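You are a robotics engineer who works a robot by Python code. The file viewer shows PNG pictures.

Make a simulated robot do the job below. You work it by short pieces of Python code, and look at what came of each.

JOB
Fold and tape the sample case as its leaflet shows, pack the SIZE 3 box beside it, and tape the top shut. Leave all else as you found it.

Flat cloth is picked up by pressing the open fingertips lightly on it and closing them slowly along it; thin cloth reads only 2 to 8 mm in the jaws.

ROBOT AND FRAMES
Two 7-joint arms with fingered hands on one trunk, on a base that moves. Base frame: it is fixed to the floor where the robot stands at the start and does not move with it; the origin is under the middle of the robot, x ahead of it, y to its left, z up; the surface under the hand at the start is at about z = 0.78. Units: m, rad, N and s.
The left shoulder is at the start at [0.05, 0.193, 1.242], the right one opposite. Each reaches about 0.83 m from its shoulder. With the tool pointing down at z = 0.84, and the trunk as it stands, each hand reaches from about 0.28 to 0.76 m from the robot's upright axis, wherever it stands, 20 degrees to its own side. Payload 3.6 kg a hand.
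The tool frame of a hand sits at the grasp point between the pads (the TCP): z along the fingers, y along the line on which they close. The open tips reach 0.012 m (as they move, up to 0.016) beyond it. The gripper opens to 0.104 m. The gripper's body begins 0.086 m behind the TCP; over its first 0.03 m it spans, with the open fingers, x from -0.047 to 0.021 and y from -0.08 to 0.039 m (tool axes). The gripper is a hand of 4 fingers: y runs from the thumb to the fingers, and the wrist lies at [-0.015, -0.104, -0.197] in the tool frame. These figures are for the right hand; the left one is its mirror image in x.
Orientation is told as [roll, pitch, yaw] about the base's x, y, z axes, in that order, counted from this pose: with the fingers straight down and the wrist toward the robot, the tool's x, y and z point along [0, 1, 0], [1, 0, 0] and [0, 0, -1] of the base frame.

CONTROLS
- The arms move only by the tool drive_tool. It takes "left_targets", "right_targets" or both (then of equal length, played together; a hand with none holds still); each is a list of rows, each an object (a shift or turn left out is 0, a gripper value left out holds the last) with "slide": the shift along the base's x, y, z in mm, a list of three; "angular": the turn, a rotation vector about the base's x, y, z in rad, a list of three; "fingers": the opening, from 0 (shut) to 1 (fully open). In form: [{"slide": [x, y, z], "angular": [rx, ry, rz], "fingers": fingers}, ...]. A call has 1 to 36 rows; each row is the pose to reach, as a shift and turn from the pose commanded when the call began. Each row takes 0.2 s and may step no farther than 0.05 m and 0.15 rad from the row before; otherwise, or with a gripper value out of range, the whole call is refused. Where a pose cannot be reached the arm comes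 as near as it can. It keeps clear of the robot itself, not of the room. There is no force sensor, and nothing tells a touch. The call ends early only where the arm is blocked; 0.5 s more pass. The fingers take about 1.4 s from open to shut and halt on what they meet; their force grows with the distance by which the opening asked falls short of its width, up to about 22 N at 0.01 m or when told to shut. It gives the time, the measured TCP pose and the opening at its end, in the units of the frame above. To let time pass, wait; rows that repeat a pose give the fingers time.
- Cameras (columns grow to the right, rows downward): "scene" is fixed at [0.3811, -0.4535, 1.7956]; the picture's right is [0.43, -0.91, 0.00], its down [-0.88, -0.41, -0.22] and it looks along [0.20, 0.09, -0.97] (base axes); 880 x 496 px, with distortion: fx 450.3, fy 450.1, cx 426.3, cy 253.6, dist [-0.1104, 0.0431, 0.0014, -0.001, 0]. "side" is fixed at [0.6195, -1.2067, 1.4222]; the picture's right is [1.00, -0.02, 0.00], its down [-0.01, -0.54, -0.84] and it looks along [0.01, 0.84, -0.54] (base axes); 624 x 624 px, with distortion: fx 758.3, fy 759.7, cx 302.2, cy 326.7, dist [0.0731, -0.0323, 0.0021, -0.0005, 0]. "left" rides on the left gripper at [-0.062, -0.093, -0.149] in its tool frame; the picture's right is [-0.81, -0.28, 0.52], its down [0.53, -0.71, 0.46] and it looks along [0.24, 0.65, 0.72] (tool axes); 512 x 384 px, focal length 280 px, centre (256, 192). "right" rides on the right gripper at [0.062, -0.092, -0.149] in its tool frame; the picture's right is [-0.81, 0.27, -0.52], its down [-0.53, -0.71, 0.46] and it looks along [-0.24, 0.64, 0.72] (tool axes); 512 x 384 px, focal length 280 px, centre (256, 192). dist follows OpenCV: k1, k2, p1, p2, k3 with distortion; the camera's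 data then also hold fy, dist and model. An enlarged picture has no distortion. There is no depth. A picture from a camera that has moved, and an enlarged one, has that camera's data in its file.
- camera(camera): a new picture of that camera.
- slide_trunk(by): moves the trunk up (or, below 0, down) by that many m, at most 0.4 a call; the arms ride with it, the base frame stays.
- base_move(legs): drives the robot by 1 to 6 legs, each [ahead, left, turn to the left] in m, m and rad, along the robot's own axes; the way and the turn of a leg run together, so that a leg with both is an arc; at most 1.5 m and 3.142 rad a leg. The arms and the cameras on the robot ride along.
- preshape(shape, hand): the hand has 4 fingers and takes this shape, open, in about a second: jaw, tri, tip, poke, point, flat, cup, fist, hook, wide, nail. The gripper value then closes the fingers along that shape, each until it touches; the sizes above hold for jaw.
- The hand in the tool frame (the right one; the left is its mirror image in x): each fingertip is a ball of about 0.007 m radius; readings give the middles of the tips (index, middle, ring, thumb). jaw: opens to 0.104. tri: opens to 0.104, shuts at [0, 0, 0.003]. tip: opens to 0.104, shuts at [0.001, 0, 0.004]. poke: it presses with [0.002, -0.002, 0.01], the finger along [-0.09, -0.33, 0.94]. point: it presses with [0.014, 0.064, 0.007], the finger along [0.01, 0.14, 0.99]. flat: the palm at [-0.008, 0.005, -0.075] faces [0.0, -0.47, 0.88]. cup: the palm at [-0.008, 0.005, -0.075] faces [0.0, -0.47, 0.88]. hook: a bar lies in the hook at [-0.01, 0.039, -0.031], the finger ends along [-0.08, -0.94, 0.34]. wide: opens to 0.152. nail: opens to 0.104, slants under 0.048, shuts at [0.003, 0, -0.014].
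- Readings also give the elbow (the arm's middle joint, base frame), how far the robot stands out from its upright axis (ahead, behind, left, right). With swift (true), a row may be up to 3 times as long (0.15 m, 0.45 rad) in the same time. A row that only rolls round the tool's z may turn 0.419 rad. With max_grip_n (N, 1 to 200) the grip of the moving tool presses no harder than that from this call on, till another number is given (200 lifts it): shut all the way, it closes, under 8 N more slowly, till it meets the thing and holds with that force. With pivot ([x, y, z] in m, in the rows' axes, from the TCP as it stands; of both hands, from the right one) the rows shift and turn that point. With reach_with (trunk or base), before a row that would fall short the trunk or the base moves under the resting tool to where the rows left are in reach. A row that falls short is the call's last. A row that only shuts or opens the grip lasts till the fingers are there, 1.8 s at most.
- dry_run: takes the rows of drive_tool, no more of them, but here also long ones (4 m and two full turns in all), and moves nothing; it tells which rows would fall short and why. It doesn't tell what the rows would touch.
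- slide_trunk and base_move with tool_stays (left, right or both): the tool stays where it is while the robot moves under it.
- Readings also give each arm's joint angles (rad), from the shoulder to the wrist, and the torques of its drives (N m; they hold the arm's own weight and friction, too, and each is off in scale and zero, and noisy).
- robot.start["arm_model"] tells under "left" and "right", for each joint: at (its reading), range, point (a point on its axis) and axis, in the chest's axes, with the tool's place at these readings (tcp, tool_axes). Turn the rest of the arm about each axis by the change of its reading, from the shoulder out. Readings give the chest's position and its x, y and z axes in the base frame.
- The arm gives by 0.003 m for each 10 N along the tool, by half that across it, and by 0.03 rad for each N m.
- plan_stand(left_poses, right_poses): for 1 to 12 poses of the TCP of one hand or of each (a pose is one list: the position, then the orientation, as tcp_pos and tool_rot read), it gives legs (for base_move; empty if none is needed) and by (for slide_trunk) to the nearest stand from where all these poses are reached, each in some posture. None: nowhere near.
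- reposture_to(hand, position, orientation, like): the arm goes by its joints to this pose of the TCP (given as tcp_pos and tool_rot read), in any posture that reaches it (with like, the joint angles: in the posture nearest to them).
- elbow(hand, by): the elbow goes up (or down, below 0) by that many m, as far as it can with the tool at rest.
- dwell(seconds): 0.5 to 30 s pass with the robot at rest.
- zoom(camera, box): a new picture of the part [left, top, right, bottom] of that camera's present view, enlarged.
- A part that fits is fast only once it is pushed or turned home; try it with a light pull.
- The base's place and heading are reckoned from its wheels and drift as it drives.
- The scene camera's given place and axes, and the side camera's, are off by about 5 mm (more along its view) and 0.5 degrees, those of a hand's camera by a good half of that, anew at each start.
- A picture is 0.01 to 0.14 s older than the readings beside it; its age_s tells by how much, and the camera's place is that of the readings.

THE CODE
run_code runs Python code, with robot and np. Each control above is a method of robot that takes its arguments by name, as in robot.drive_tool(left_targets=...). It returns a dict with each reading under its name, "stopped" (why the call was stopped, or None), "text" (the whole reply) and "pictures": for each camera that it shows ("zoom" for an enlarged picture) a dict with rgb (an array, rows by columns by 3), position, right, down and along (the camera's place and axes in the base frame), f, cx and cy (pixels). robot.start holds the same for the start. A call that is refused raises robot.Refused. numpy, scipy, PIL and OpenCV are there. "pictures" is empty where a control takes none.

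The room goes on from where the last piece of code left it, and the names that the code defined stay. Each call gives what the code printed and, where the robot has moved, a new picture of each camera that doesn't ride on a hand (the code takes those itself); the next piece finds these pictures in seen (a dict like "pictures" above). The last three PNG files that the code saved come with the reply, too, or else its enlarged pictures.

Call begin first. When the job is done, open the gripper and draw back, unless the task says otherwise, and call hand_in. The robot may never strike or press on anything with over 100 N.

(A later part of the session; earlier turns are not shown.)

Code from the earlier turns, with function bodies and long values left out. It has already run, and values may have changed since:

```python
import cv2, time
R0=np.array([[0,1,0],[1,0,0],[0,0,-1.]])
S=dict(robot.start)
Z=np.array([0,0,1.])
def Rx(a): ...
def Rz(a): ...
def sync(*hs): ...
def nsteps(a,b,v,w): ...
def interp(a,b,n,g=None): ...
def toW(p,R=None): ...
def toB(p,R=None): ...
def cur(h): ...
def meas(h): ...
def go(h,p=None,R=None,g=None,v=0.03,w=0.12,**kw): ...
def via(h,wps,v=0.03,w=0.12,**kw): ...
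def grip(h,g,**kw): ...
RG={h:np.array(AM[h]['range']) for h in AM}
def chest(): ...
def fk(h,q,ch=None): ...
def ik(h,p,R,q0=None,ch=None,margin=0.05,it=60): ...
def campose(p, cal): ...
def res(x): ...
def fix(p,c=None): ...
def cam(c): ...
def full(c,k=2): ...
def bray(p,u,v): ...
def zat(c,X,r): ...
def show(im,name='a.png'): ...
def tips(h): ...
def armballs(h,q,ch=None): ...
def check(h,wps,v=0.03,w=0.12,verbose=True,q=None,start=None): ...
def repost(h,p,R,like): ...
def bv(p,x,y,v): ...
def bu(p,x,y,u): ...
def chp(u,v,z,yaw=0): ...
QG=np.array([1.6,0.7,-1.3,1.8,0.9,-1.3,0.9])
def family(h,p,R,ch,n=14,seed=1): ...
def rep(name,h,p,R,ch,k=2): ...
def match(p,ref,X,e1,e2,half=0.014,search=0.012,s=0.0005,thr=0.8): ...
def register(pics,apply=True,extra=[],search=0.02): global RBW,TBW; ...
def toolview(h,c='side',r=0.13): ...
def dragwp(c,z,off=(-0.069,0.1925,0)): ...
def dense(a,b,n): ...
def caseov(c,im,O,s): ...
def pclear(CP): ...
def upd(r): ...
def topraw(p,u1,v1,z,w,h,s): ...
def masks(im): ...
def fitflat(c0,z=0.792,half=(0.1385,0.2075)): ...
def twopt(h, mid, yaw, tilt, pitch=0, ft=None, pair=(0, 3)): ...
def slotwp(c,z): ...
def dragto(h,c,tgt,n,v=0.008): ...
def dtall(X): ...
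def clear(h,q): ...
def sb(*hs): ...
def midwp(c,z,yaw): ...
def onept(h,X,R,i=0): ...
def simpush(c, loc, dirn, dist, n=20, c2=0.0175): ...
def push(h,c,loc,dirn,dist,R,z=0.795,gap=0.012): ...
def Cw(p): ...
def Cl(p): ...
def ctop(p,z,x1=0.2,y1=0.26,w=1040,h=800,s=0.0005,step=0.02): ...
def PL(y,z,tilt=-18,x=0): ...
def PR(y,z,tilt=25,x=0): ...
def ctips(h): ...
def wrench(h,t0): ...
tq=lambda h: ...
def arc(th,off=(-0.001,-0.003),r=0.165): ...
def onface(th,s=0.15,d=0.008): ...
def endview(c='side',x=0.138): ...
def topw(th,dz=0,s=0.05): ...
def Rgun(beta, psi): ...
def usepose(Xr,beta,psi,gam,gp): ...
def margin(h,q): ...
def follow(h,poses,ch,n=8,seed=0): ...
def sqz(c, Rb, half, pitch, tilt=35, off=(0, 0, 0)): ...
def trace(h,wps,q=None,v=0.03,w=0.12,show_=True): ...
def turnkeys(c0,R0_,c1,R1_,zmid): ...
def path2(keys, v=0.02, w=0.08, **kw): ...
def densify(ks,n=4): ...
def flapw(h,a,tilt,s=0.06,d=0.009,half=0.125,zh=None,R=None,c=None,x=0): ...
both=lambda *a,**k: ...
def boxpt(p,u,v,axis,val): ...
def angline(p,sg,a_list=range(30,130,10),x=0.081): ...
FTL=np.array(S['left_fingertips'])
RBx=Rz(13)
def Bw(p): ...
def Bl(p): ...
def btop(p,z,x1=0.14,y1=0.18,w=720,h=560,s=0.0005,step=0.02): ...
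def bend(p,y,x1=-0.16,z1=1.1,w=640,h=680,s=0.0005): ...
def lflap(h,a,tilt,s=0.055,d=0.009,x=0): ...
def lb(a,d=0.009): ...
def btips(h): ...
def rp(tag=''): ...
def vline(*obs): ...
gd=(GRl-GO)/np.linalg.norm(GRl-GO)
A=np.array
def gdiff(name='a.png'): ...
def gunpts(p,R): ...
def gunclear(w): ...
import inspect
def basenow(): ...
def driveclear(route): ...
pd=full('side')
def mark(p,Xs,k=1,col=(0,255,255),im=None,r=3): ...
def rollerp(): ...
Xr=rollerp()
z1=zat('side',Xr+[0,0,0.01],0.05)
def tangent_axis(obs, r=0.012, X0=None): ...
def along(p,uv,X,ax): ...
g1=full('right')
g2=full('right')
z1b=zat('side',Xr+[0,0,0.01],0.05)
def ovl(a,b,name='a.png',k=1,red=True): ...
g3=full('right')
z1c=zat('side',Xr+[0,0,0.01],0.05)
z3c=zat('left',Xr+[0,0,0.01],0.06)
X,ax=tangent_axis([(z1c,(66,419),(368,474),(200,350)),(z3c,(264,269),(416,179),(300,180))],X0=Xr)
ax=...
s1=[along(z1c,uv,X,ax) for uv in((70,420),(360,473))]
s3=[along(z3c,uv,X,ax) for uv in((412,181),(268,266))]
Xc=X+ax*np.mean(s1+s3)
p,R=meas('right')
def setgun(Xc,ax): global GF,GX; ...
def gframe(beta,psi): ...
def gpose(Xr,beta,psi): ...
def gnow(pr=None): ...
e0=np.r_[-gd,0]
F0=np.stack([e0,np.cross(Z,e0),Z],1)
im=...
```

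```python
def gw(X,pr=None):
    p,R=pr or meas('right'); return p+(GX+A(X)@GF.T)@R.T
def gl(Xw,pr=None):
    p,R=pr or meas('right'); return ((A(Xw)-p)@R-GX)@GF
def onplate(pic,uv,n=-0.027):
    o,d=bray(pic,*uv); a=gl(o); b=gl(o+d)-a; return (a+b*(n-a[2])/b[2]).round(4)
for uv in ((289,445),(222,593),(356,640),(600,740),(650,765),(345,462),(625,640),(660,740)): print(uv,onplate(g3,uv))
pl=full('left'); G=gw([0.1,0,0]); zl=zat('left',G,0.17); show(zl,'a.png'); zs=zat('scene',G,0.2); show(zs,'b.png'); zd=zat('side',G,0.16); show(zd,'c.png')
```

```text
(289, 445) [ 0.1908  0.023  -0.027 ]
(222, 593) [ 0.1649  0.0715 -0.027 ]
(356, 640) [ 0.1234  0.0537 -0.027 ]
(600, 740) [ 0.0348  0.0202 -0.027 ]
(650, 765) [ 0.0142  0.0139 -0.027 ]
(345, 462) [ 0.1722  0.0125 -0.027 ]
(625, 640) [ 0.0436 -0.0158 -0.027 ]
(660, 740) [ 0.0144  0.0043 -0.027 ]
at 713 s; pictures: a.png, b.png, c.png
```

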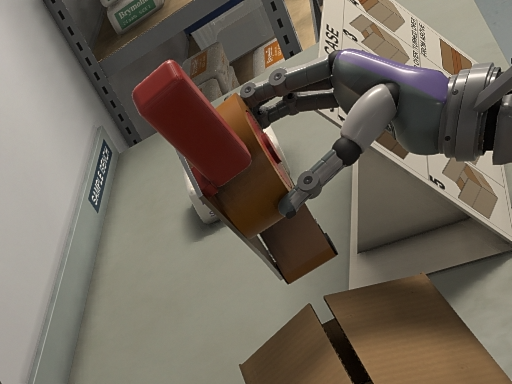

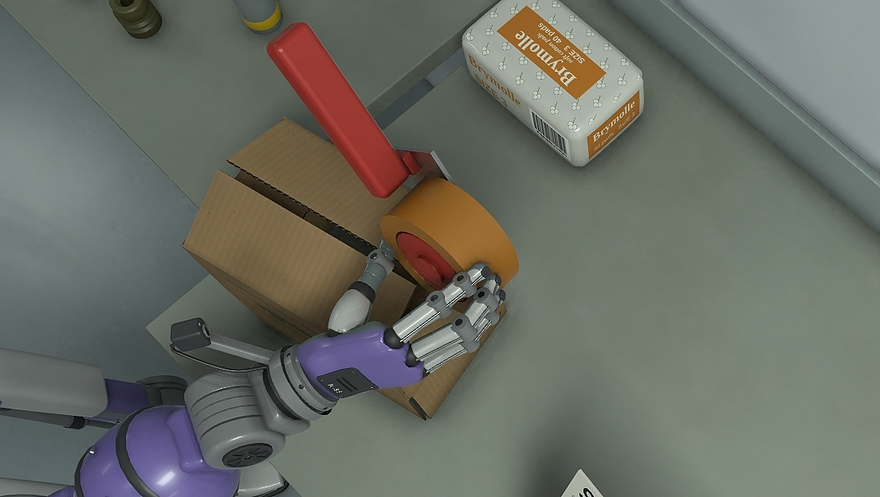

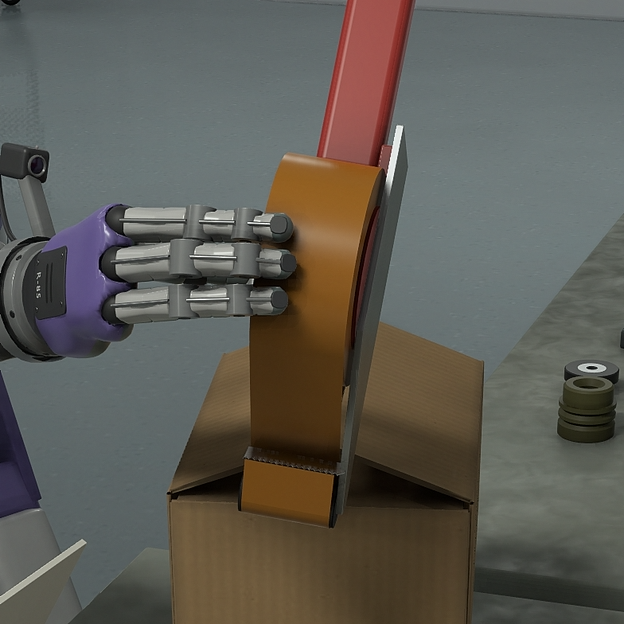

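```python
GB=[[0,0,n,0.012] for n in(-0.016,0,0.016)]+[[0.121+0.035*np.cos(a),0.035*np.sin(a),n,0.02] for a in np.linspace(0,6.283,10,endpoint=False) for n in(-0.01,0.008)]
GB+=[[0.178+t*0.085,0.048+t*0.06,-0.004,0.022] for t in np.linspace(0,1,5)]+[[0.19,0.023,-0.029,0.004],[0.165,0.0715,-0.029,0.004]]
GB+=[[e,0.0075+0.385*e-0.002,-0.029,0.002] for e in np.arange(0.01,0.16,0.008)]+[[e,-0.008-0.18*e+0.002,-0.029,0.002] for e in np.arange(0.01,0.12,0.008)]
GB=A(GB)
def gunballs(pr): return np.c_[gw(GB[:,:3],pr),GB[:,3]]
def bb(a,b): 
    D=np.linalg.norm(a[:,None,:3]-b[None,:,:3],axis=-1)-a[:,None,3]-b[None,:,3]; i,j=np.unravel_index(D.argmin(),D.shape); return round(float(D.min()),3),int(i),int(j)
def dbox(B,ztop=0.9755):
    L=A([Bl(x) for x in B[:,:3]]); d=np.maximum(np.abs(L-[0,0,0.78])-[0.088,0.1265,ztop-0.78],0); D=np.linalg.norm(d,axis=1)-B[:,3]; return round(float(D.min()),3),int(D.argmin())
KEY=[(-0.16,0.925,118),(-0.139,0.925,118),(-0.139,0.975,112),(-0.1265,0.988,100),(-0.06,0.988,85),(0.0,0.988,80),(0.06,0.988,75),(0.1265,0.988,72),(0.139,0.975,72),(0.139,0.915,72),(0.142,0.915,88),(0.16,0.905,105)]
def solveR(keys,q=None):
    q=A(S['right_joint angles'] if q is None else q); a=cur('right'); out=[]
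    for y,z,b in keys:
        wp=gpose(Bw([0,y,z]),b,103); e_=0
        for p,R,_ in interp(a,wp,max(3,nsteps(a,wp,0.01,0.05))): q,e=ik('right',p,R,q,margin=0.03); e_=max(e,e_)
        a=wp; out.append((q,wp,e_))
    return out
SR=solveR(KEY)
for k,(q,wp,e) in zip(KEY,SR): print(k,q.round(2),round(e,3),'leaf',clear('right',q),'arm-box',dbox(armballs('right',q)),'gun-box',dbox(gunballs(wp)[3:]))
```

```text
(-0.16, 0.925, 118) [ 0.6   0.12 -0.04  1.62  0.47 -0.28  1.45] 0.0 leaf 0.084 arm-box (0.037, 11) gun-box (0.028, 27)
(-0.139, 0.925, 118) [ 0.55  0.06 -0.03  1.69  0.42 -0.31  1.44] 0.0 leaf 0.101 arm-box (0.022, 11) gun-box (0.007, 27)
(-0.139, 0.975, 112) [ 0.57  0.04 -0.02  1.82  0.35 -0.4   1.42] 0.0 leaf 0.111 arm-box (0.056, 11) gun-box (0.012, 27)
(-0.1265, 0.988, 100) [ 0.52  0.05 -0.09  1.89  0.28 -0.28  1.33] 0.0 leaf 0.15 arm-box (0.065, 11) gun-box (0.021, 46)
(-0.06, 0.988, 85) [ 0.35 -0.02 -0.23  2.02  0.11 -0.09  1.17] 0.0 leaf 0.246 arm-box (0.061, 10) gun-box (0.02, 27)
(0.0, 0.988, 80) [ 0.21 -0.1  -0.34  2.09 -0.01 -0.01  1.06] 0.0 leaf 0.316 arm-box (0.058, 10) gun-box (0.019, 27)
(0.06, 0.988, 75) [ 0.07 -0.17 -0.47  2.11 -0.12  0.1   0.95] 0.0 leaf 0.38 arm-box (0.054, 10) gun-box (0.018, 27)
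(0.1265, 0.988, 72) [-0.09 -0.25 -0.61  2.09 -0.23  0.22  0.83] 0.0 leaf 0.339 arm-box (0.064, 11) gun-box (0.021, 27)
(0.139, 0.975, 72) [-0.12 -0.26 -0.62  2.05 -0.23  0.28  0.81] 0.0 leaf 0.328 arm-box (0.059, 11) gun-box (0.012, 46)
(0.139, 0.915, 72) [-0.1  -0.24 -0.55  1.86 -0.2   0.48  0.83] 0.0 leaf 0.311 arm-box (0.014, 12) gun-box (0.006, 46)
(0.142, 0.915, 88) [-0.14 -0.3  -0.52  1.95 -0.09  0.3   0.93] 0.0 leaf 0.327 arm-box (0.007, 12) gun-box (-0.001, 52)
(0.16, 0.905, 105) [-0.18 -0.37 -0.49  1.98  0.16  0.15  0.88] 0.0 leaf 0.335 arm-box (-0.012, 12) gun-box (-0.006, 12)
at 713 s; pictures: none, as the robot has not moved
```

```python
RB=[np.vstack([armballs('right',q),gunballs(wp)]) for q,wp,e in SR]
def lpose(x,y,z,yaw,tilt,pitch=0,ft=None): return twopt('left',Bw([x,y,z]),13+yaw,tilt,pitch,ft=FTL if ft is None else ft)
def leval(pose,idx,n=8):
    out=[]
    rg=np.random.default_rng(0); ql=A(S['left_joint angles'])
    for i in range(n):
        q0=(QG if i%2 else ql)+rg.normal(0,1,7)*[0.5,0.3,0.7,0.2,0.5,0.3,0.8]*(i>1)
        q,e=ik('left',*pose,np.clip(q0,RG['left'][:,0]+.1,RG['left'][:,1]-.1))
        if e<1e-3:
            b=armballs('left',q); out.append((min(bb(b,RB[k])[0] for k in idx),round(float(min((q-RG['left'][:,0]).min(),(RG['left'][:,1]-q).min())),2),clear('left',q),q.round(2),Bl(b[4,:3]).round(2)))
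    return sorted(out,key=lambda x:-min(x[0],0.06)-0.2*min(x[1],0.3))[:2]
print(FTL, RG['left'].round(2).tolist())
for yaw,tilt,pitch in ((0,-30,0),(0,-45,0),(-30,-30,0),(-30,-30,15),(-45,-20,15),(0,-40,20),(0,-40,35)):
    print('P1',yaw,tilt,pitch)
    for o in leval(lpose(0,0.10,0.982,yaw,tilt,pitch),range(6)): print('   ',o)
for yaw,tilt,pitch in ((-90,-30,0),(-90,-45,0),(-90,-45,20),(-110,-35,0),(-70,-40,15),(-90,-55,0)):
    print('P2',yaw,tilt,pitch)
    for o in leval(lpose(0.072,0.03,0.982,yaw,tilt,pitch),range(5,12)): print('   ',o)
```

```text
[[-0.0001  0.038   0.0043]
 [ 0.0089 -0.0043 -0.0468]
 [ 0.0248 -0.0079 -0.0551]
 [ 0.     -0.0388  0.003 ]] [[-1.15, 2.97], [-0.4, 2.57], [-2.57, 2.57], [0.03, 2.51], [-2.86, 2.86], [-2.01, 2.01], [-3.0, 3.0]]
P1 0 -30 0
    (0.042, 0.12, 0.164, array([ 1.24,  0.69, -1.27,  2.39,  0.23, -1.89,  2.27]), array([0.07, 0.43, 1.09]))
    (0.042, 0.12, 0.195, array([ 1.56,  0.72, -1.6 ,  2.39,  0.39, -1.81,  2.53]), array([0.1 , 0.42, 1.15]))
P1 0 -45 0
    (0.048, 0.06, 0.223, array([ 0.61,  0.59, -0.78,  2.46, -0.19, -1.6 ,  1.97]), array([-0.03,  0.5 ,  0.99]))
    (0.048, 0.06, 0.176, array([ 1.03,  0.8 , -1.23,  2.46, -0.06, -1.65,  2.37]), array([0.05, 0.49, 1.07]))
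P1 -30 -30 0
    (0.042, 0.13, 0.193, array([ 0.82,  0.79, -0.72,  2.39,  0.42, -1.39,  1.51]), array([0.03, 0.51, 1.05]))
    (0.042, 0.13, 0.205, array([ 1.22,  0.97, -1.19,  2.39,  0.45, -1.25,  1.83]), array([0.08, 0.51, 1.13]))
P1 -30 -30 15
    (0.007, 0.26, 0.205, array([ 1.3 ,  0.96, -1.14,  2.25,  0.85, -1.24,  1.73]), array([0.09, 0.5 , 1.14]))
    (0.007, 0.26, 0.18, array([ 0.98,  0.8 , -0.74,  2.25,  0.78, -1.44,  1.54]), array([0.06, 0.49, 1.07]))
P1 -45 -20 15
    (-0.01, 0.37, 0.202, array([ 1.42,  0.89, -1.19,  2.14,  1.02, -1.3 ,  1.34]), array([0.1 , 0.47, 1.15]))
    (-0.01, 0.37, 0.17, array([ 1.12,  0.76, -0.81,  2.14,  0.93, -1.51,  1.2 ]), array([0.07, 0.46, 1.09]))
P1 0 -40 20
    (0.014, 0.12, 0.183, array([ 0.85,  0.72, -0.76,  2.39,  0.42, -1.64,  2.18]), array([0.03, 0.49, 1.04]))
    (0.014, 0.12, 0.186, array([ 1.15,  0.88, -1.1 ,  2.39,  0.51, -1.52,  2.43]), array([0.08, 0.49, 1.1 ]))
P1 0 -40 35
    (-0.002, 0.21, 0.2, array([ 1.16,  0.95, -1.02,  2.3 ,  0.83, -1.33,  2.41]), array([0.08, 0.51, 1.12]))
    (-0.002, 0.21, 0.186, array([ 0.88,  0.79, -0.67,  2.3 ,  0.76, -1.52,  2.22]), array([0.04, 0.5 , 1.05]))
P2 -90 -30 0
    (0.027, 0.67, 0.214, array([ 1.76,  0.73, -1.62,  1.35,  2.19, -0.86, -0.31]), array([0.11, 0.41, 1.2 ]))
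    (0.026, 0.94, 0.189, array([ 1.47,  0.69, -1.14,  1.35,  1.84, -1.07, -0.19]), array([0.09, 0.41, 1.14]))
P2 -90 -45 0
    (0.01, 0.79, 0.17, array([ 1.42,  0.6 , -1.05,  1.09,  2.05, -1.22, -0.31]), array([0.08, 0.39, 1.13]))
    (0.01, 0.79, 0.17, array([ 1.42,  0.6 , -1.05,  1.09,  2.05, -1.22, -0.31]), array([0.08, 0.39, 1.13]))
P2 -90 -45 20
    (-0.031, 0.51, 0.207, array([ 1.52,  0.43, -1.01,  0.87,  1.79, -1.5 , -0.07]), array([0.07, 0.33, 1.14]))
    (-0.031, 0.58, 0.234, array([ 1.75,  0.48, -1.6 ,  0.87,  2.28, -1.3 , -0.17]), array([0.09, 0.34, 1.19]))
P2 -110 -35 0
    (-0.033, 0.51, 0.208, array([ 1.53,  0.43, -1.04,  0.84,  1.93, -1.5 , -0.64]), array([0.07, 0.33, 1.15]))
    (-0.033, 0.48, 0.23, array([ 1.73,  0.48, -1.57,  0.84,  2.38, -1.33, -0.75]), array([0.09, 0.33, 1.19]))
P2 -70 -40 15
    (0.02, 0.91, 0.186, array([ 1.45,  0.7 , -1.11,  1.38,  1.71, -1.1 ,  0.36]), array([0.09, 0.42, 1.14]))
    (0.02, 0.83, 0.176, array([ 1.37,  0.66, -0.95,  1.38,  1.61, -1.18,  0.37]), array([0.09, 0.41, 1.12]))
P2 -90 -55 0
    (-0.006, 0.31, 0.17, array([ 1.59,  0.58, -1.47,  0.89,  2.56, -1.21, -0.5 ]), array([0.09, 0.37, 1.16]))
    (-0.007, 0.67, 0.159, array([ 1.41,  0.53, -1.  ,  0.89,  2.16, -1.34, -0.37]), array([0.08, 0.37, 1.12]))
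at 713 s; pictures: none, as the robot has not moved
```

```python
for y,yaw,tilt,pitch in ((0.09,-30,-28,0),(0.085,-40,-28,0),(0.085,-40,-25,-10),(0.095,-20,-25,0),(0.095,-20,-25,10)):
    print('P1',y,yaw,tilt,pitch)
    for o in leval(lpose(0,y,0.982,yaw,tilt,pitch),range(6)): print('   ',o)
for y,yaw,tilt,pitch in ((0.03,-75,-30,0),(0.03,-75,-35,-10),(0.05,-80,-35,-10),(0.03,-90,-35,-15),(0.06,-90,-35,-15),(0.0,-75,-35,-10),(0.03,-75,-42,-10)):
    print('P2',y,yaw,tilt,pitch)
    for o in leval(lpose(0.07,y,0.982,yaw,tilt,pitch),range(5,12)): print('   ',o)
```

```text
P1 0.09 -30 -28 0
    (0.032, 0.16, 0.182, array([ 0.88,  0.75, -0.77,  2.36,  0.41, -1.45,  1.51]), array([0.04, 0.49, 1.05]))
    (0.032, 0.16, 0.195, array([ 1.26,  0.92, -1.21,  2.36,  0.46, -1.31,  1.81]), array([0.09, 0.5 , 1.12]))
P1 0.085 -40 -28 0
    (0.021, 0.22, 0.278, array([-0.93,  2.28,  0.87,  2.3 ,  0.44, -0.81,  2.25]), array([0.11, 0.46, 1.29]))
    (0.021, 0.22, 0.204, array([ 1.27,  0.96, -1.18,  2.3 ,  0.59, -1.12,  1.6 ]), array([0.09, 0.51, 1.13]))
P1 0.085 -40 -25 -10
    (0.017, 0.14, 0.194, array([ 0.78,  0.76, -0.73,  2.37,  0.31, -1.28,  1.29]), array([0.03, 0.51, 1.04]))
    (0.017, 0.14, 0.2, array([ 1.22,  0.95, -1.23,  2.37,  0.3 , -1.17,  1.66]), array([0.08, 0.51, 1.12]))
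P1 0.095 -20 -25 0
    (0.035, 0.13, 0.17, array([ 0.96,  0.69, -0.89,  2.38,  0.3 , -1.67,  1.69]), array([0.04, 0.47, 1.05]))
    (0.035, 0.13, 0.18, array([ 1.29,  0.82, -1.25,  2.38,  0.4 , -1.57,  1.96]), array([0.09, 0.47, 1.11]))
P1 0.095 -20 -25 10
    (0.019, 0.21, 0.168, array([ 0.99,  0.68, -0.79,  2.31,  0.53, -1.68,  1.67]), array([0.05, 0.46, 1.05]))
    (0.019, 0.21, 0.226, array([ 1.65,  0.89, -1.55,  2.31,  0.71, -1.36,  2.11]), array([0.11, 0.46, 1.19]))
P2 0.03 -75 -30 0
    (0.015, 0.94, 0.189, array([ 1.43,  0.8 , -1.15,  1.58,  1.61, -0.88,  0.22]), array([0.1 , 0.45, 1.14]))
    (0.015, 0.85, 0.162, array([ 1.15,  0.64, -0.68,  1.58,  1.36, -1.16,  0.2 ]), array([0.06, 0.43, 1.08]))
P2 0.03 -75 -35 -10
    (0.018, 0.92, 0.163, array([ 1.33,  0.86, -1.12,  1.6 ,  1.8 , -0.69, -0.01]), array([0.09, 0.47, 1.13]))
    (0.018, 0.92, 0.148, array([ 1.02,  0.66, -0.58,  1.6 ,  1.48, -1.01,  0.02]), array([0.05, 0.45, 1.06]))
P2 0.05 -80 -35 -10
    (0.024, 0.92, 0.142, array([ 1.01,  0.68, -0.55,  1.57,  1.58, -1.08, -0.1 ]), array([0.05, 0.46, 1.06]))
    (0.024, 0.94, 0.152, array([ 1.23,  0.85, -0.95,  1.57,  1.84, -0.84, -0.14]), array([0.08, 0.48, 1.11]))
P2 0.03 -90 -35 -15
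    (0.032, 0.78, 0.151, array([ 1.32,  0.74, -1.03,  1.36,  2.08, -0.93, -0.5 ]), array([0.09, 0.44, 1.12]))
    (0.032, 0.8, 0.142, array([ 1.08,  0.56, -0.54,  1.36,  1.7 , -1.2 , -0.4 ]), array([0.05, 0.42, 1.06]))
P2 0.06 -90 -35 -15
    (0.032, 0.74, 0.143, array([ 1.28,  0.84, -1.03,  1.45,  2.12, -0.92, -0.51]), array([0.09, 0.47, 1.12]))
    (0.032, 0.8, 0.131, array([ 1.01,  0.63, -0.5 ,  1.45,  1.73, -1.21, -0.39]), array([0.05, 0.45, 1.06]))
P2 0.0 -75 -35 -10
    (0.019, 1.01, 0.169, array([ 1.35,  0.76, -1.11,  1.5 ,  1.76, -0.71,  0.  ]), array([0.09, 0.44, 1.12]))
    (0.019, 1.01, 0.165, array([ 1.28,  0.73, -1.  ,  1.5 ,  1.69, -0.77,  0.02]), array([0.08, 0.44, 1.11]))
P2 0.03 -75 -42 -10
    (0.023, 0.83, 0.15, array([ 1.32,  0.84, -1.12,  1.5 ,  2.03, -0.71, -0.17]), array([0.09, 0.47, 1.13]))
    (0.022, 0.89, 0.147, array([ 1.27,  0.82, -1.04,  1.5 ,  1.97, -0.75, -0.15]), array([0.09, 0.47, 1.12]))
at 713 s; pictures: none, as the robot has not moved
```

```python
go('right',*gpose(Bw([0,-0.19,1.0]),100,103),v=0.02,w=0.06); sb('right'); print(gnow())
P1=lambda z,y=0.095,x=0:lpose(x,y,z,-20,-28,0)
w=[(Bw([0.06,0.20,1.18]),P1(1)[1]),(P1(1.08,0.11,0.03)),P1(1.04),P1(0.982)]
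q=trace('left',w); check('left',w)
```

```text
right p [0.6396 0.0361 1.1195] err mm [ 1.3 -0.3 -1. ] rot err [ 0.1  0.1 -0.1] open 0.0983 q [0.668, 0.188, -0.086, 1.731, 0.405, -0.253, 1.361] el [0.183 0.2   0.962]
t 715.6 base [0.167 0.501] -31.7 chest [0.194 0.488 1.252] bow 20.3 trunk [-0.471, 0.065]
clearance L,R 0.37 0.104
(array([ 0.001 , -0.1903,  0.999 ]), 'beta', np.float64(100.1), 'axis y,z deg', array([-0.1, -0.1]))
   l [ 0.32  2.11  0.29  2.48  1.33 -0.85  1.92] err 0.002 step 0.23 clear 0.31
   l [-0.35  2.44  0.59  2.44  0.77 -0.9   2.61] err 0.004 step 0.17 clear 0.318
   l [-0.56  2.54  0.69  2.45  0.64 -1.05  2.77] err 0.0 step 0.11 clear 0.329
   l [-0.79  2.54  0.7   2.39  0.44 -1.14  2.82] err 0.0 step 0.12 clear 0.305
left worst (0.03, 'j2 row 18') fails [(9, 0.002), (10, 0.004), (11, 0.004), (12, 0.002)] leaf 0.305 q_end [-0.79  2.54  0.7   2.39  0.44 -1.14  2.82] elbow [0.61 0.65 1.33]
at 716 s; pictures: scene, side
```

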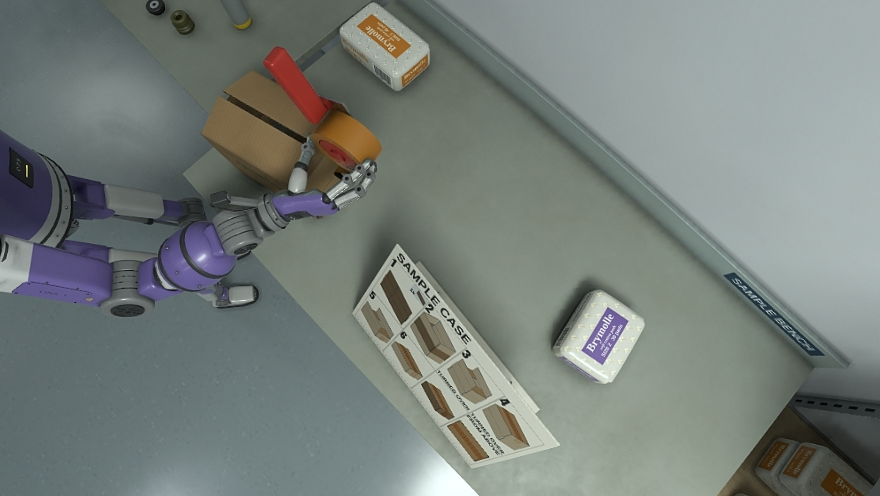

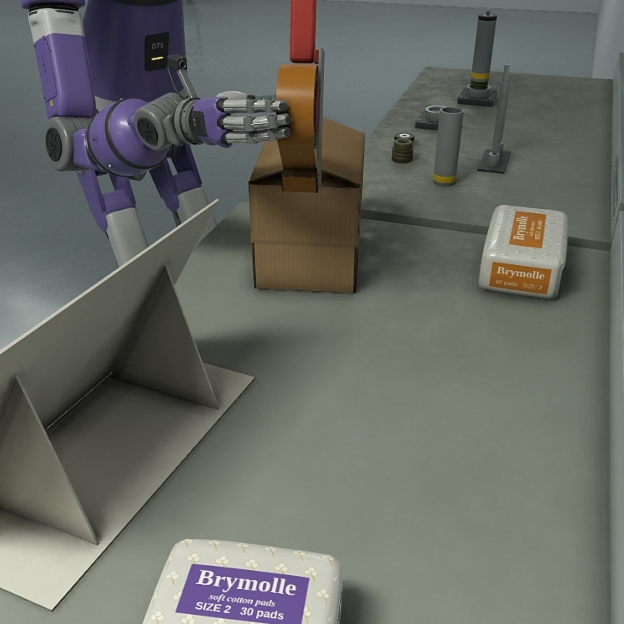

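```python
w=[lpose(0.11,0.19,1.13,-55,-25,0)]
trace('left',w); via('left',w); sb('left')
r=upd(robot.elbow(hand='left',by=-0.17)); sb('left')
w=[P1(1.07,0.11,0.04),P1(1.04),P1(0.982)]; trace('left',w)
```

```text
l [ 0.06  2.    0.26  2.08  2.02 -0.55  0.49] err 0.0 step 0.13 clear 0.281
left p [0.6721 0.4583 1.1325] err mm [-0.5  0.7 -0.8] rot err [-0.2  0.1  0.1] open 0.0621 q [0.056, 1.983, 0.258, 2.086, 2.007, -0.557, 0.492] el [0.514 0.845 1.363]
t 717.6 base [0.167 0.501] -31.7 chest [0.194 0.488 1.252] bow 20.3 trunk [-0.471, 0.065]
clearance L,R 0.279 0.104
left p [0.6723 0.4584 1.1299] err mm [-0.3  0.8 -3.4] rot err [0.  0.3 0. ] open 0.0621 q [-0.824, 1.723, 1.36, 2.091, 1.712, -0.916, 0.648] el [0.532 0.862 1.266]
t 720.0 base [0.167 0.501] -31.7 chest [0.195 0.486 1.248] bow 20.8 trunk [-0.471, 0.065]
clearance L,R 0.279 0.101
   l [-0.96  2.12  1.29  2.42  0.8  -1.25  2.17] err 0.0 step 0.28 clear 0.309
   l [-1.05  2.27  1.26  2.45  0.67 -1.36  2.35] err 0.0 step 0.09 clear 0.294
   l [-1.12  2.32  1.1   2.4   0.46 -1.3   2.47] err 0.0 step 0.12 clear 0.274
at 720 s; pictures: scene, side
```

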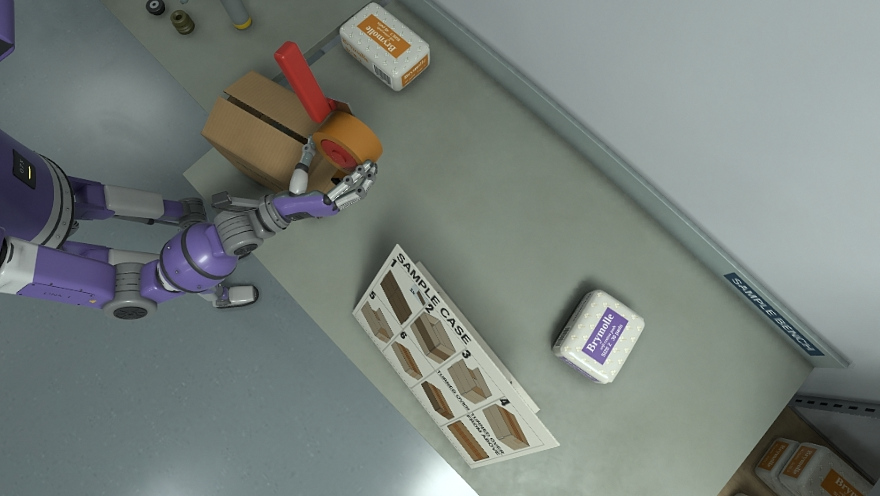

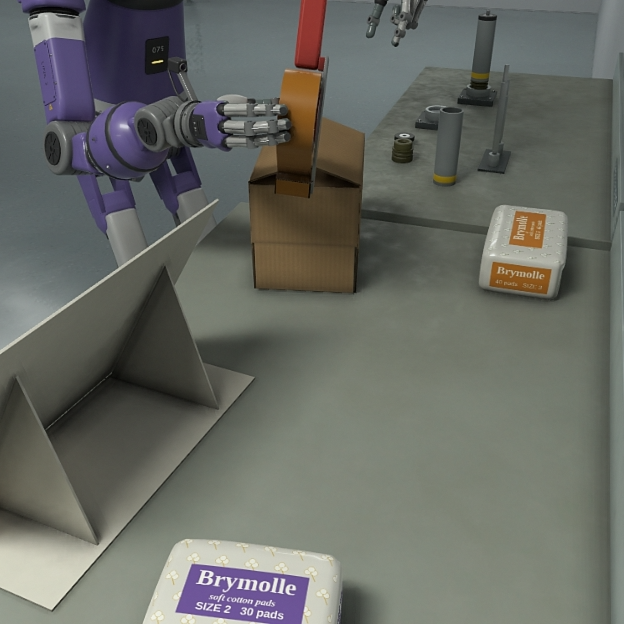

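```python
sync(); sb('right'); print(gnow())
pz=lpose(0.14,0.22,1.15,-55,-25,0)
for f in family('left',*pz,chest())[:6]: print(f)
q0=A(S['left_joint angles']); q1,e=ik('left',*pz,A([1.4,0.9,-1.2,2.0,1.2,-1.0,1.0])); print(q1.round(2),e)
RBn=np.vstack([armballs('right',S['right_joint angles']),gunballs(meas('right'))])
for t in np.linspace(0,1,9):
    q=q0+(q1-q0)*t; b=armballs('left',q); print(round(t,2),fk('left',q)[0].round(3),b[4,:3].round(2),clear('left',q),bb(b,RBn),dbox(b,1.0))
show(zat('side',gw([0.05,0,0]),0.1),'a.png')
```

```text
right p [0.6388 0.0372 1.1156] err mm [0. 0. 0.] rot err [0. 0. 0.] open 0.0957 q [0.675, 0.204, -0.099, 1.744, 0.346, -0.264, 1.438] el [0.182 0.197 0.955]
t 720.0 base [0.167 0.501] -31.7 chest [0.195 0.486 1.248] bow 20.8 trunk [-0.471, 0.065]
clearance L,R 0.279 0.101
(array([-0.0004, -0.1881,  0.9952]), 'beta', np.float64(100.6), 'axis y,z deg', array([-0.1, -0.5]))
(0.53, 0.598, array([ 1.61,  1.45, -0.95,  1.99,  1.77, -1.1 ,  0.5 ]), array([0.53, 0.87, 1.24]))
(0.53, 0.598, array([ 1.53,  1.44, -0.86,  1.99,  1.76, -1.11,  0.51]), array([0.53, 0.87, 1.23]))
(0.53, 0.598, array([ 1.51,  1.44, -0.83,  1.99,  1.75, -1.12,  0.51]), array([0.53, 0.87, 1.23]))
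(0.53, 0.598, array([ 1.01,  1.2 , -0.15,  1.99,  1.58, -1.4 ,  0.54]), array([0.54, 0.84, 1.16]))
(0.53, 0.598, array([ 1.64,  1.45, -0.98,  1.99,  1.77, -1.09,  0.5 ]), array([0.53, 0.87, 1.24]))
(0.53, 0.598, array([ 2.17,  1.47, -1.55,  1.99,  1.82, -1.03,  0.49]), array([0.52, 0.87, 1.26]))
[ 1.6   1.44 -0.93  1.99  1.76 -1.1   0.51] 4.55018317251017e-05
0.0 [0.671 0.459 1.131] [0.53 0.86 1.26] 0.279 (0.275, 0, 0) (0.133, 14)
0.12 [0.685 0.483 1.136] [0.52 0.87 1.27] 0.267 (0.275, 0, 0) (0.153, 14)
0.25 [0.694 0.503 1.141] [0.51 0.88 1.27] 0.255 (0.275, 0, 0) (0.171, 14)
0.38 [0.7   0.518 1.143] [0.5  0.89 1.26] 0.246 (0.275, 0, 0) (0.183, 14)
0.5 [0.703 0.525 1.143] [0.5  0.89 1.25] 0.241 (0.275, 0, 0) (0.189, 14)
0.62 [0.703 0.524 1.143] [0.5  0.89 1.24] 0.242 (0.275, 0, 0) (0.188, 14)
0.75 [0.701 0.517 1.145] [0.51 0.89 1.23] 0.248 (0.275, 0, 0) (0.183, 14)
0.88 [0.698 0.505 1.148] [0.52 0.88 1.23] 0.259 (0.275, 0, 0) (0.178, 14)
1.0 [0.695 0.494 1.153] [0.53 0.87 1.24] 0.27 (0.275, 0, 0) (0.174, 14)
Traceback (most recent call last):
  File "code19", line 22, in zat
    p=cam(c); uv=bproj(p,X); d=(np.array(X)-p['b']['position'])@p['b']['along']; k=r*p['f']/d
  File "code19", line 12, in cam
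    def cam(c): return fix(robot.camera(camera=c)['pictures'][c],c)
                       ~~~^^^^^^^^^^^^^^^^^^^^^^^^^^^^^^^^^^^^^^^^^
  File "code19", line 8, in fix
    p=dict(p); p['cam']=c or camname(p); o,A=campose(p,CAL[p['cam']])
                                             ~~~~~~~^^^^^^^^^^^^^^^^^
  File "code18", line 24, in campose
    if isfixed(p): o,A=RB.T@o,RB.T@A
                       ^^^^
AttributeError: 'list' object has no attribute 'T'
at 720 s; pictures: none, as the robot has not moved
```

```python
RBL=RB; RB=Rz(-20)
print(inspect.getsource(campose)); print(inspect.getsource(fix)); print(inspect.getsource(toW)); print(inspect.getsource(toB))
c=cam('side'); print(c['b']['position'],pd['b']['position'],c['b']['along'],pd['b']['along'])
def leval(pose,idx,n=8):
    out=[]
    rg=np.random.default_rng(0); ql=A(S['left_joint angles'])
    for i in range(n):
        q0=(QG if i%2 else ql)+rg.normal(0,1,7)*[0.5,0.3,0.7,0.2,0.5,0.3,0.8]*(i>1)
        q,e=ik('left',*pose,np.clip(q0,RG['left'][:,0]+.1,RG['left'][:,1]-.1))
        if e<1e-3:
            b=armballs('left',q); out.append((min(bb(b,RBL[k])[0] for k in idx),round(float(min((q-RG['left'][:,0]).min(),(RG['left'][:,1]-q).min())),2),clear('left',q),q.round(2),Bl(b[4,:3]).round(2)))
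    return sorted(out,key=lambda x:-min(x[0],0.06)-0.2*min(x[1],0.3))[:2]
import types
fn=[v for v in globals().values() if isinstance(v,types.FunctionType)]
used=set()
for f in fn: used|=set(f.__code__.co_names)
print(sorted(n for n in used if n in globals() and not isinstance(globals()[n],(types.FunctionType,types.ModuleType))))
print(sorted(f.__name__ for f in fn))
```

```text
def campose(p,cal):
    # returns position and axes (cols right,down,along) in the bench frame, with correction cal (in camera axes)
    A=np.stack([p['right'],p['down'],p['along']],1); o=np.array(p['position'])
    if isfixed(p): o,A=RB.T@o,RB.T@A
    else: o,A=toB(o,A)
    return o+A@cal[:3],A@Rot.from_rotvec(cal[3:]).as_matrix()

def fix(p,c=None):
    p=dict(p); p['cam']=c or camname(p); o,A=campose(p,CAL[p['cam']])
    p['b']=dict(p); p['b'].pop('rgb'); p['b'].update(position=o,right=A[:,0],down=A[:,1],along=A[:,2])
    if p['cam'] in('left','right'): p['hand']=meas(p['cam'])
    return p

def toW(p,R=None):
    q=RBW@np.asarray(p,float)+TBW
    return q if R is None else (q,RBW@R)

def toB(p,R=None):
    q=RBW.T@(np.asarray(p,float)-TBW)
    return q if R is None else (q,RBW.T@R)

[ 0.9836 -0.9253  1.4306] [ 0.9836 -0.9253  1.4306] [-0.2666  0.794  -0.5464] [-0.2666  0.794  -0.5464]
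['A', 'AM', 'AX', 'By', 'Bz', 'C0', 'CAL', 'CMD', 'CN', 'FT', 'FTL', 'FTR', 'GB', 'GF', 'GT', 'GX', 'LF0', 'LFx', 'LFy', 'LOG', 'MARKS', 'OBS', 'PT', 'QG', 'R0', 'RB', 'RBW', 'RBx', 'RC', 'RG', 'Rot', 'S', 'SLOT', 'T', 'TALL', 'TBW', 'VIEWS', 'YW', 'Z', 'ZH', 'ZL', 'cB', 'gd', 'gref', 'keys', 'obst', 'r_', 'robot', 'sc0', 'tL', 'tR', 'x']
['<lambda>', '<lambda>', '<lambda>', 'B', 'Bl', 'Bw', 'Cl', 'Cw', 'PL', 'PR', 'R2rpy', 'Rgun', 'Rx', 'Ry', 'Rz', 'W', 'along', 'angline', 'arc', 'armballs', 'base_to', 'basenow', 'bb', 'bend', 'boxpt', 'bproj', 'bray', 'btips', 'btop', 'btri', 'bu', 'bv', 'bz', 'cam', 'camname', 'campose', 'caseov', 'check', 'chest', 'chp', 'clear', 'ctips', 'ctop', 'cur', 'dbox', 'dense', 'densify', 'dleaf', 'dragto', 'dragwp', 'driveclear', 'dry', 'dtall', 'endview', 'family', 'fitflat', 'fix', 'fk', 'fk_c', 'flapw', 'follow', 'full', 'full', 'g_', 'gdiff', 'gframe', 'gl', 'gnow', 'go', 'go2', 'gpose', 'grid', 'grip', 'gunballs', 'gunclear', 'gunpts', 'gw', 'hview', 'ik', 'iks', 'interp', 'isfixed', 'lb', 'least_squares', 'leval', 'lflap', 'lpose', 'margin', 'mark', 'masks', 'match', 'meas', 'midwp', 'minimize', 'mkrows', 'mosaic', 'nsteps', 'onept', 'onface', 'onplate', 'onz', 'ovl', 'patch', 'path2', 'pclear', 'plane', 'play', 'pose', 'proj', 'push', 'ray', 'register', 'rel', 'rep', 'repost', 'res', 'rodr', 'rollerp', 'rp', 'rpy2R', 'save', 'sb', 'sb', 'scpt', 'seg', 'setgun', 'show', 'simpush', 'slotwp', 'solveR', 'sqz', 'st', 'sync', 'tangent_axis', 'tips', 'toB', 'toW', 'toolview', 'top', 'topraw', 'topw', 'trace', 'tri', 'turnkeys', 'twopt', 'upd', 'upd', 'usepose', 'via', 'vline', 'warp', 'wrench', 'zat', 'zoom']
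at 720 s; pictures: none, as the robot has not moved
```

```python
repost('left',*pz,[1.3,1.35,-0.55,1.99,1.7,-1.2,0.52]); sb('left','right')
w=[P1(1.07,0.11,0.04),P1(1.04),P1(0.982)]; trace('left',w)
print(gnow()); z1=zat('side',gw([0.01,0,0]),0.05); show(z1,'a.png'); z3=zat('left',gw([0.01,0,0]),0.06); show(z3,'b.png')
```

```text
repost None
left p [0.6959 0.4926 1.1509] err mm [0. 0. 0.] rot err [0. 0. 0.] open 0.0621 q [1.185, 1.368, -0.48, 1.984, 1.689, -1.192, 0.518] el [0.531 0.859 1.213]
right p [0.6384 0.035  1.12  ] err mm [-0.3 -2.2  4.4] rot err [-0.3 -0.5  0. ] open 0.0963 q [0.668, 0.209, -0.105, 1.726, 0.344, -0.241, 1.443] el [0.184 0.194 0.964]
t 723.9 base [0.167 0.501] -31.7 chest [0.192 0.487 1.252] bow 20.1 trunk [-0.471, 0.065]
clearance L,R 0.269 0.101
   l [ 1.23  0.89 -0.82  2.41  0.67 -1.63  1.74] err 0.0 step 0.24 clear 0.195
   l [ 1.19  0.77 -0.94  2.45  0.51 -1.7   1.82] err 0.0 step 0.08 clear 0.174
   l [ 1.07  0.8  -1.03  2.39  0.33 -1.56  1.84] err 0.0 step 0.09 clear 0.176
(array([-0.0004, -0.1911,  0.9995]), 'beta', np.float64(100.1), 'axis y,z deg', array([-0.1, -0.1]))
at 724 s; pictures: scene, side, a.png, b.png
```

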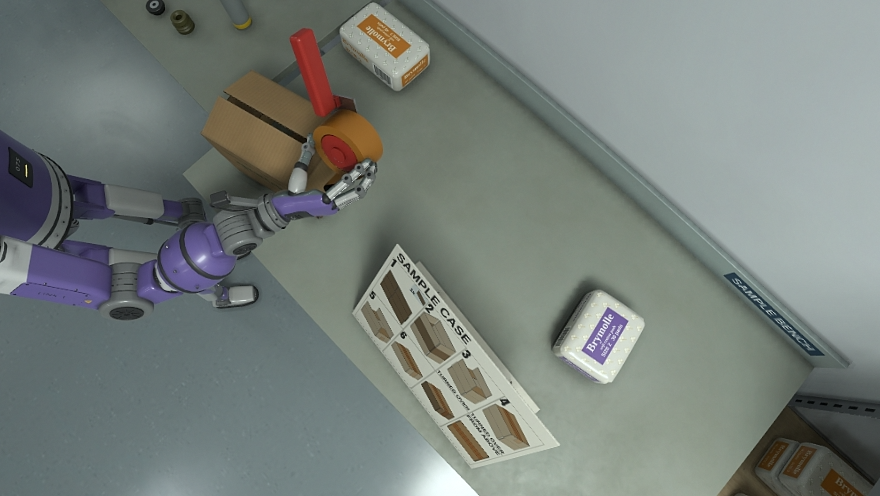

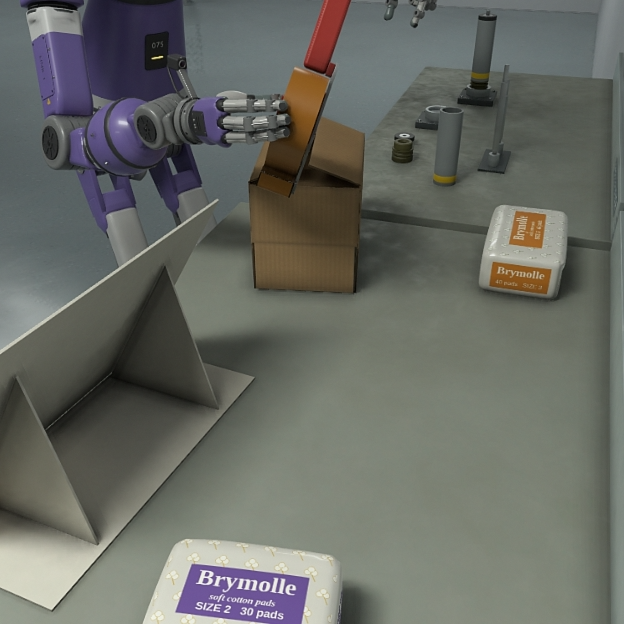

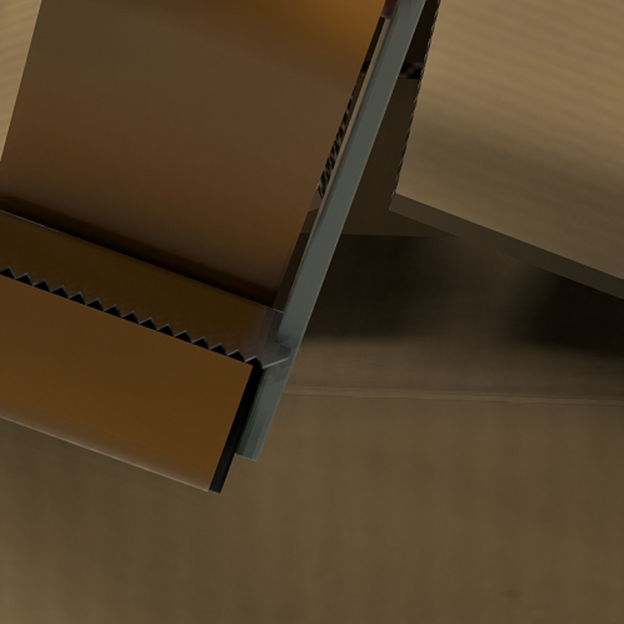

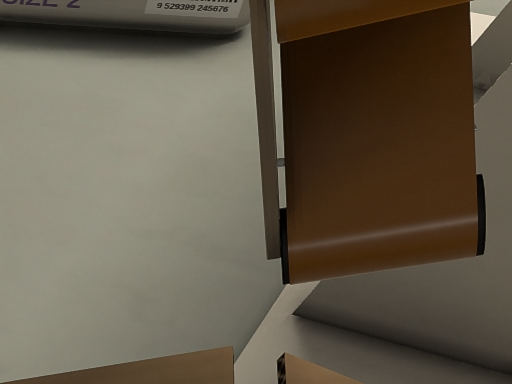

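```python
Rf=Rz(-58.5)@Rx(25)@R0
via('right',[(A([0.655,-0.025,0.85]),Rf)],v=0.04,w=0.14)
go('right',A([0.655,-0.025,0.832]),Rf,v=0.009)
sb('right'); show(cam('right'),'a.png'); show(zat('side',meas('right')[0],0.17),'b.png'); show(zat('scene',meas('right')[0],0.17),'c.png')
```

```text
right p [ 0.655  -0.0259  0.8386] err mm [ 0.  -0.9  6.6] rot err [-0.2 -0.6  0.4] open 0.0973 q [1.134, 0.391, -0.679, 0.983, 0.487, -0.768, 0.986] el [0.244 0.112 1.046]
t 727.4 base [0.167 0.501] -31.7 chest [0.194 0.486 1.25 ] bow 20.6 trunk [-0.471, 0.065]
clearance L,R 0.27 0.058
at 727 s; pictures: scene, side, a.png, b.png, c.png
```

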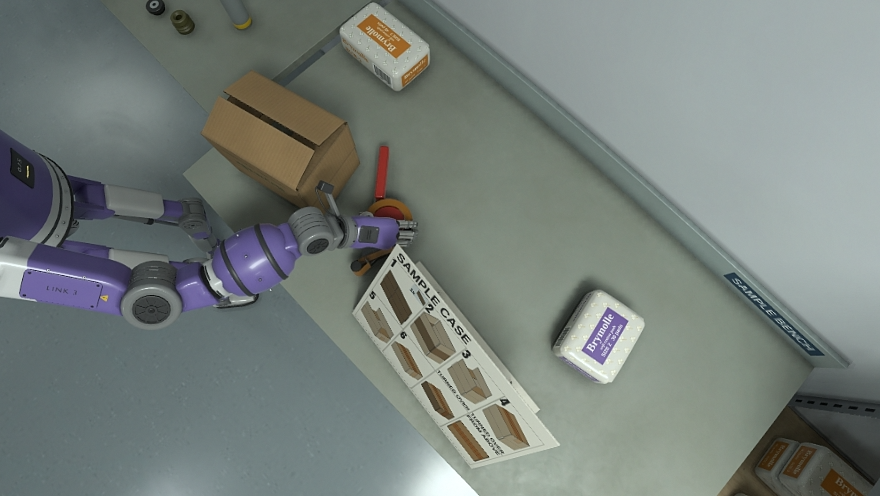

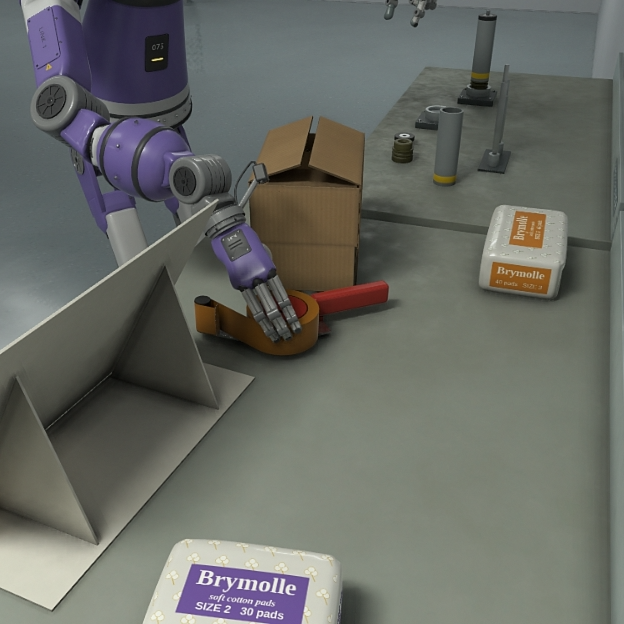

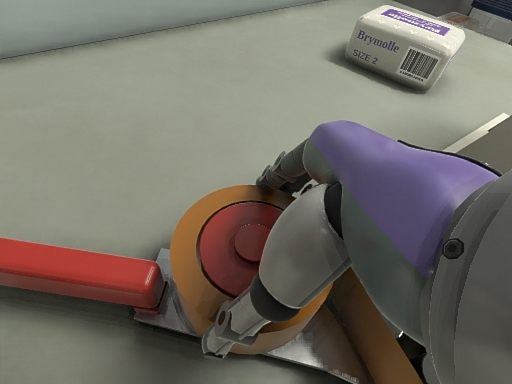

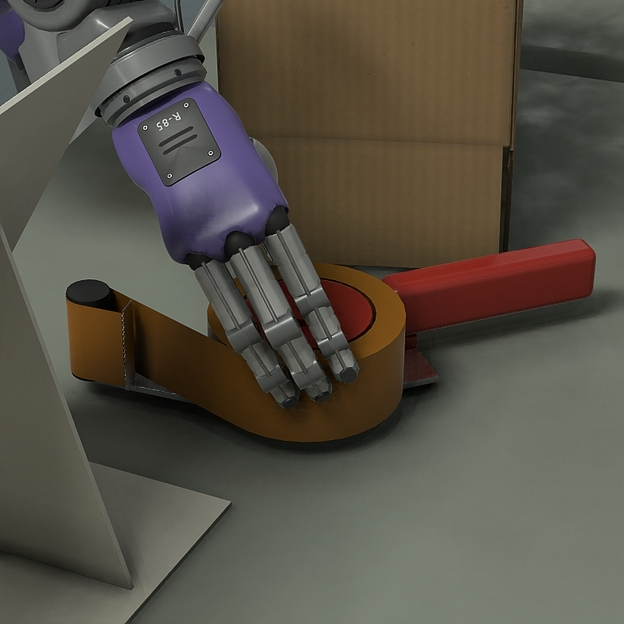

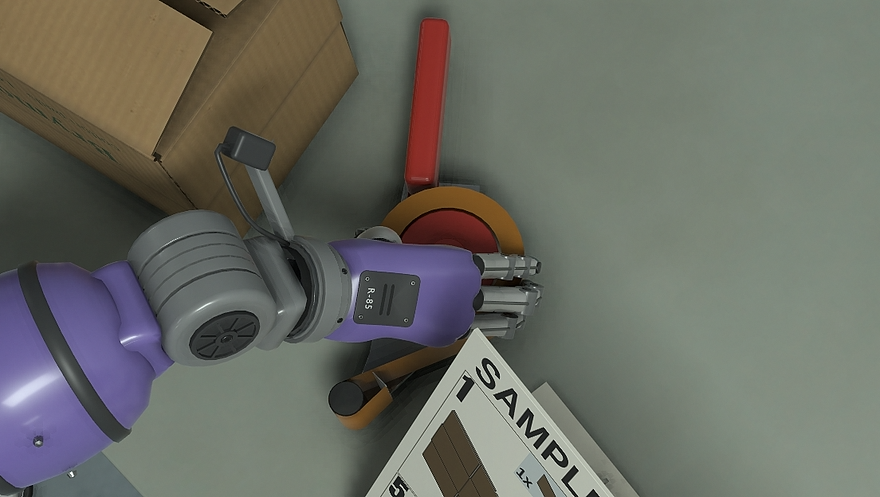

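```python
go('right',A([0.655,-0.025,0.839]),Rf); grip('right',0.85); sb('right'); print(tips('right'))
w=[(A([0.645,-0.015,0.88]),Rf),(A([0.60,0.0,1.0]),Rf),(A([0.52,0.02,1.12]),Rz(-45)@Rx(20)@R0)]
trace('right',w); check('right',w)
```

```text
right p [ 0.6539 -0.0257  0.8444] err mm [-1.1 -0.7  5.4] rot err [-0.2 -0.6  0.4] open 0.1225 q [1.134, 0.398, -0.675, 1.005, 0.489, -0.789, 0.99] el [0.24  0.109 1.047]
t 733.4 base [0.167 0.501] -31.7 chest [0.194 0.486 1.25 ] bow 20.6 trunk [-0.471, 0.065]
clearance L,R 0.27 0.057
[[ 0.6944 -0.0833  0.8501]
 [ 0.6822 -0.0928  0.8441]
 [ 0.6679 -0.1017  0.8387]
 [ 0.6143  0.0349  0.8477]]
   r [ 1.11  0.46 -0.66  1.2   0.47 -0.94  1.06] err 0.0 step 0.1 clear 0.056
   r [ 1.14  0.63 -0.58  1.64  0.57 -1.3   1.14] err 0.0 step 0.11 clear 0.047
   r [ 1.27  0.83 -0.46  1.9   0.94 -1.59  0.96] err 0.0 step 0.08 clear 0.116
right worst (0.42, 'j6 row 11') fails [] leaf 0.046 q_end [ 1.27  0.83 -0.46  1.9   0.94 -1.59  0.96] elbow [0.16 0.02 1.13]
at 734 s; pictures: scene, side
```

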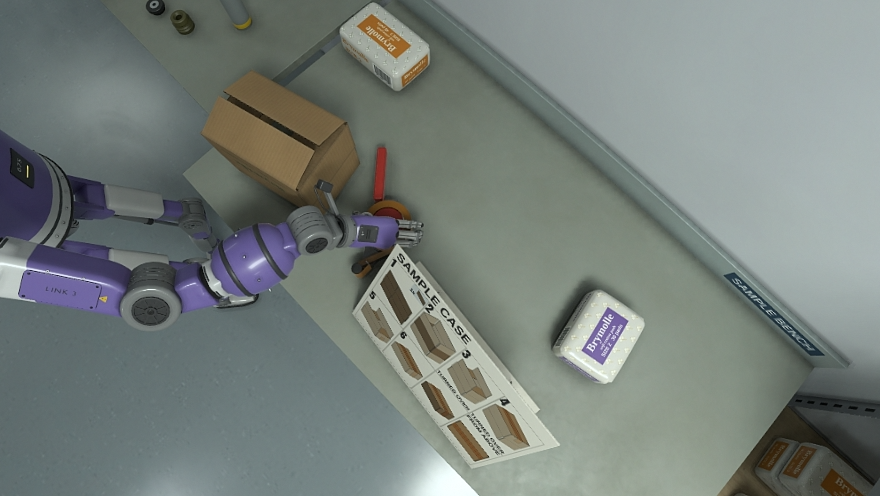

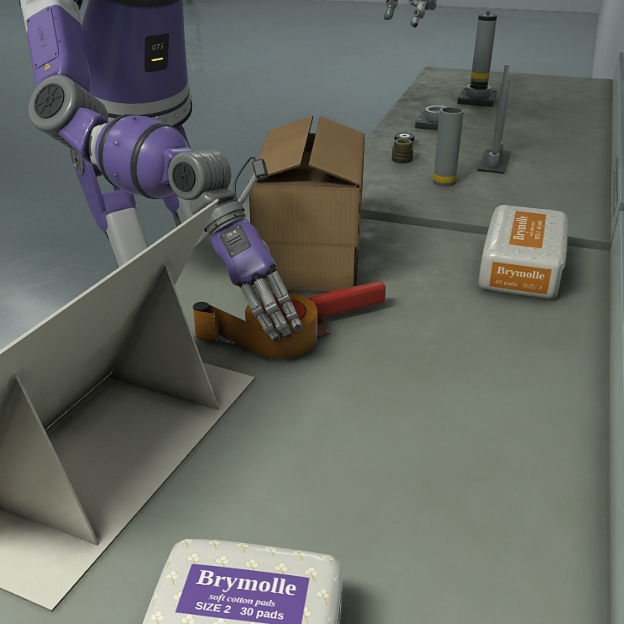

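```python
sync(); via('right',w); sb('right')
zs=zat('scene',A([0.66,0.0,0.81]),0.17); show(zs,'a.png')
```

```text
right p [0.5221 0.02   1.1196] err mm [ 2.1  0.  -0.4] rot err [0.2 0.2 0.4] open 0.1225 q [1.271, 0.82, -0.463, 1.885, 0.939, -1.585, 0.944] el [0.158 0.024 1.128]
t 738.7 base [0.167 0.501] -31.7 chest [0.193 0.486 1.251] bow 20.2 trunk [-0.471, 0.065]
clearance L,R 0.269 0.114
at 741 s; pictures: scene, side, a.png
```

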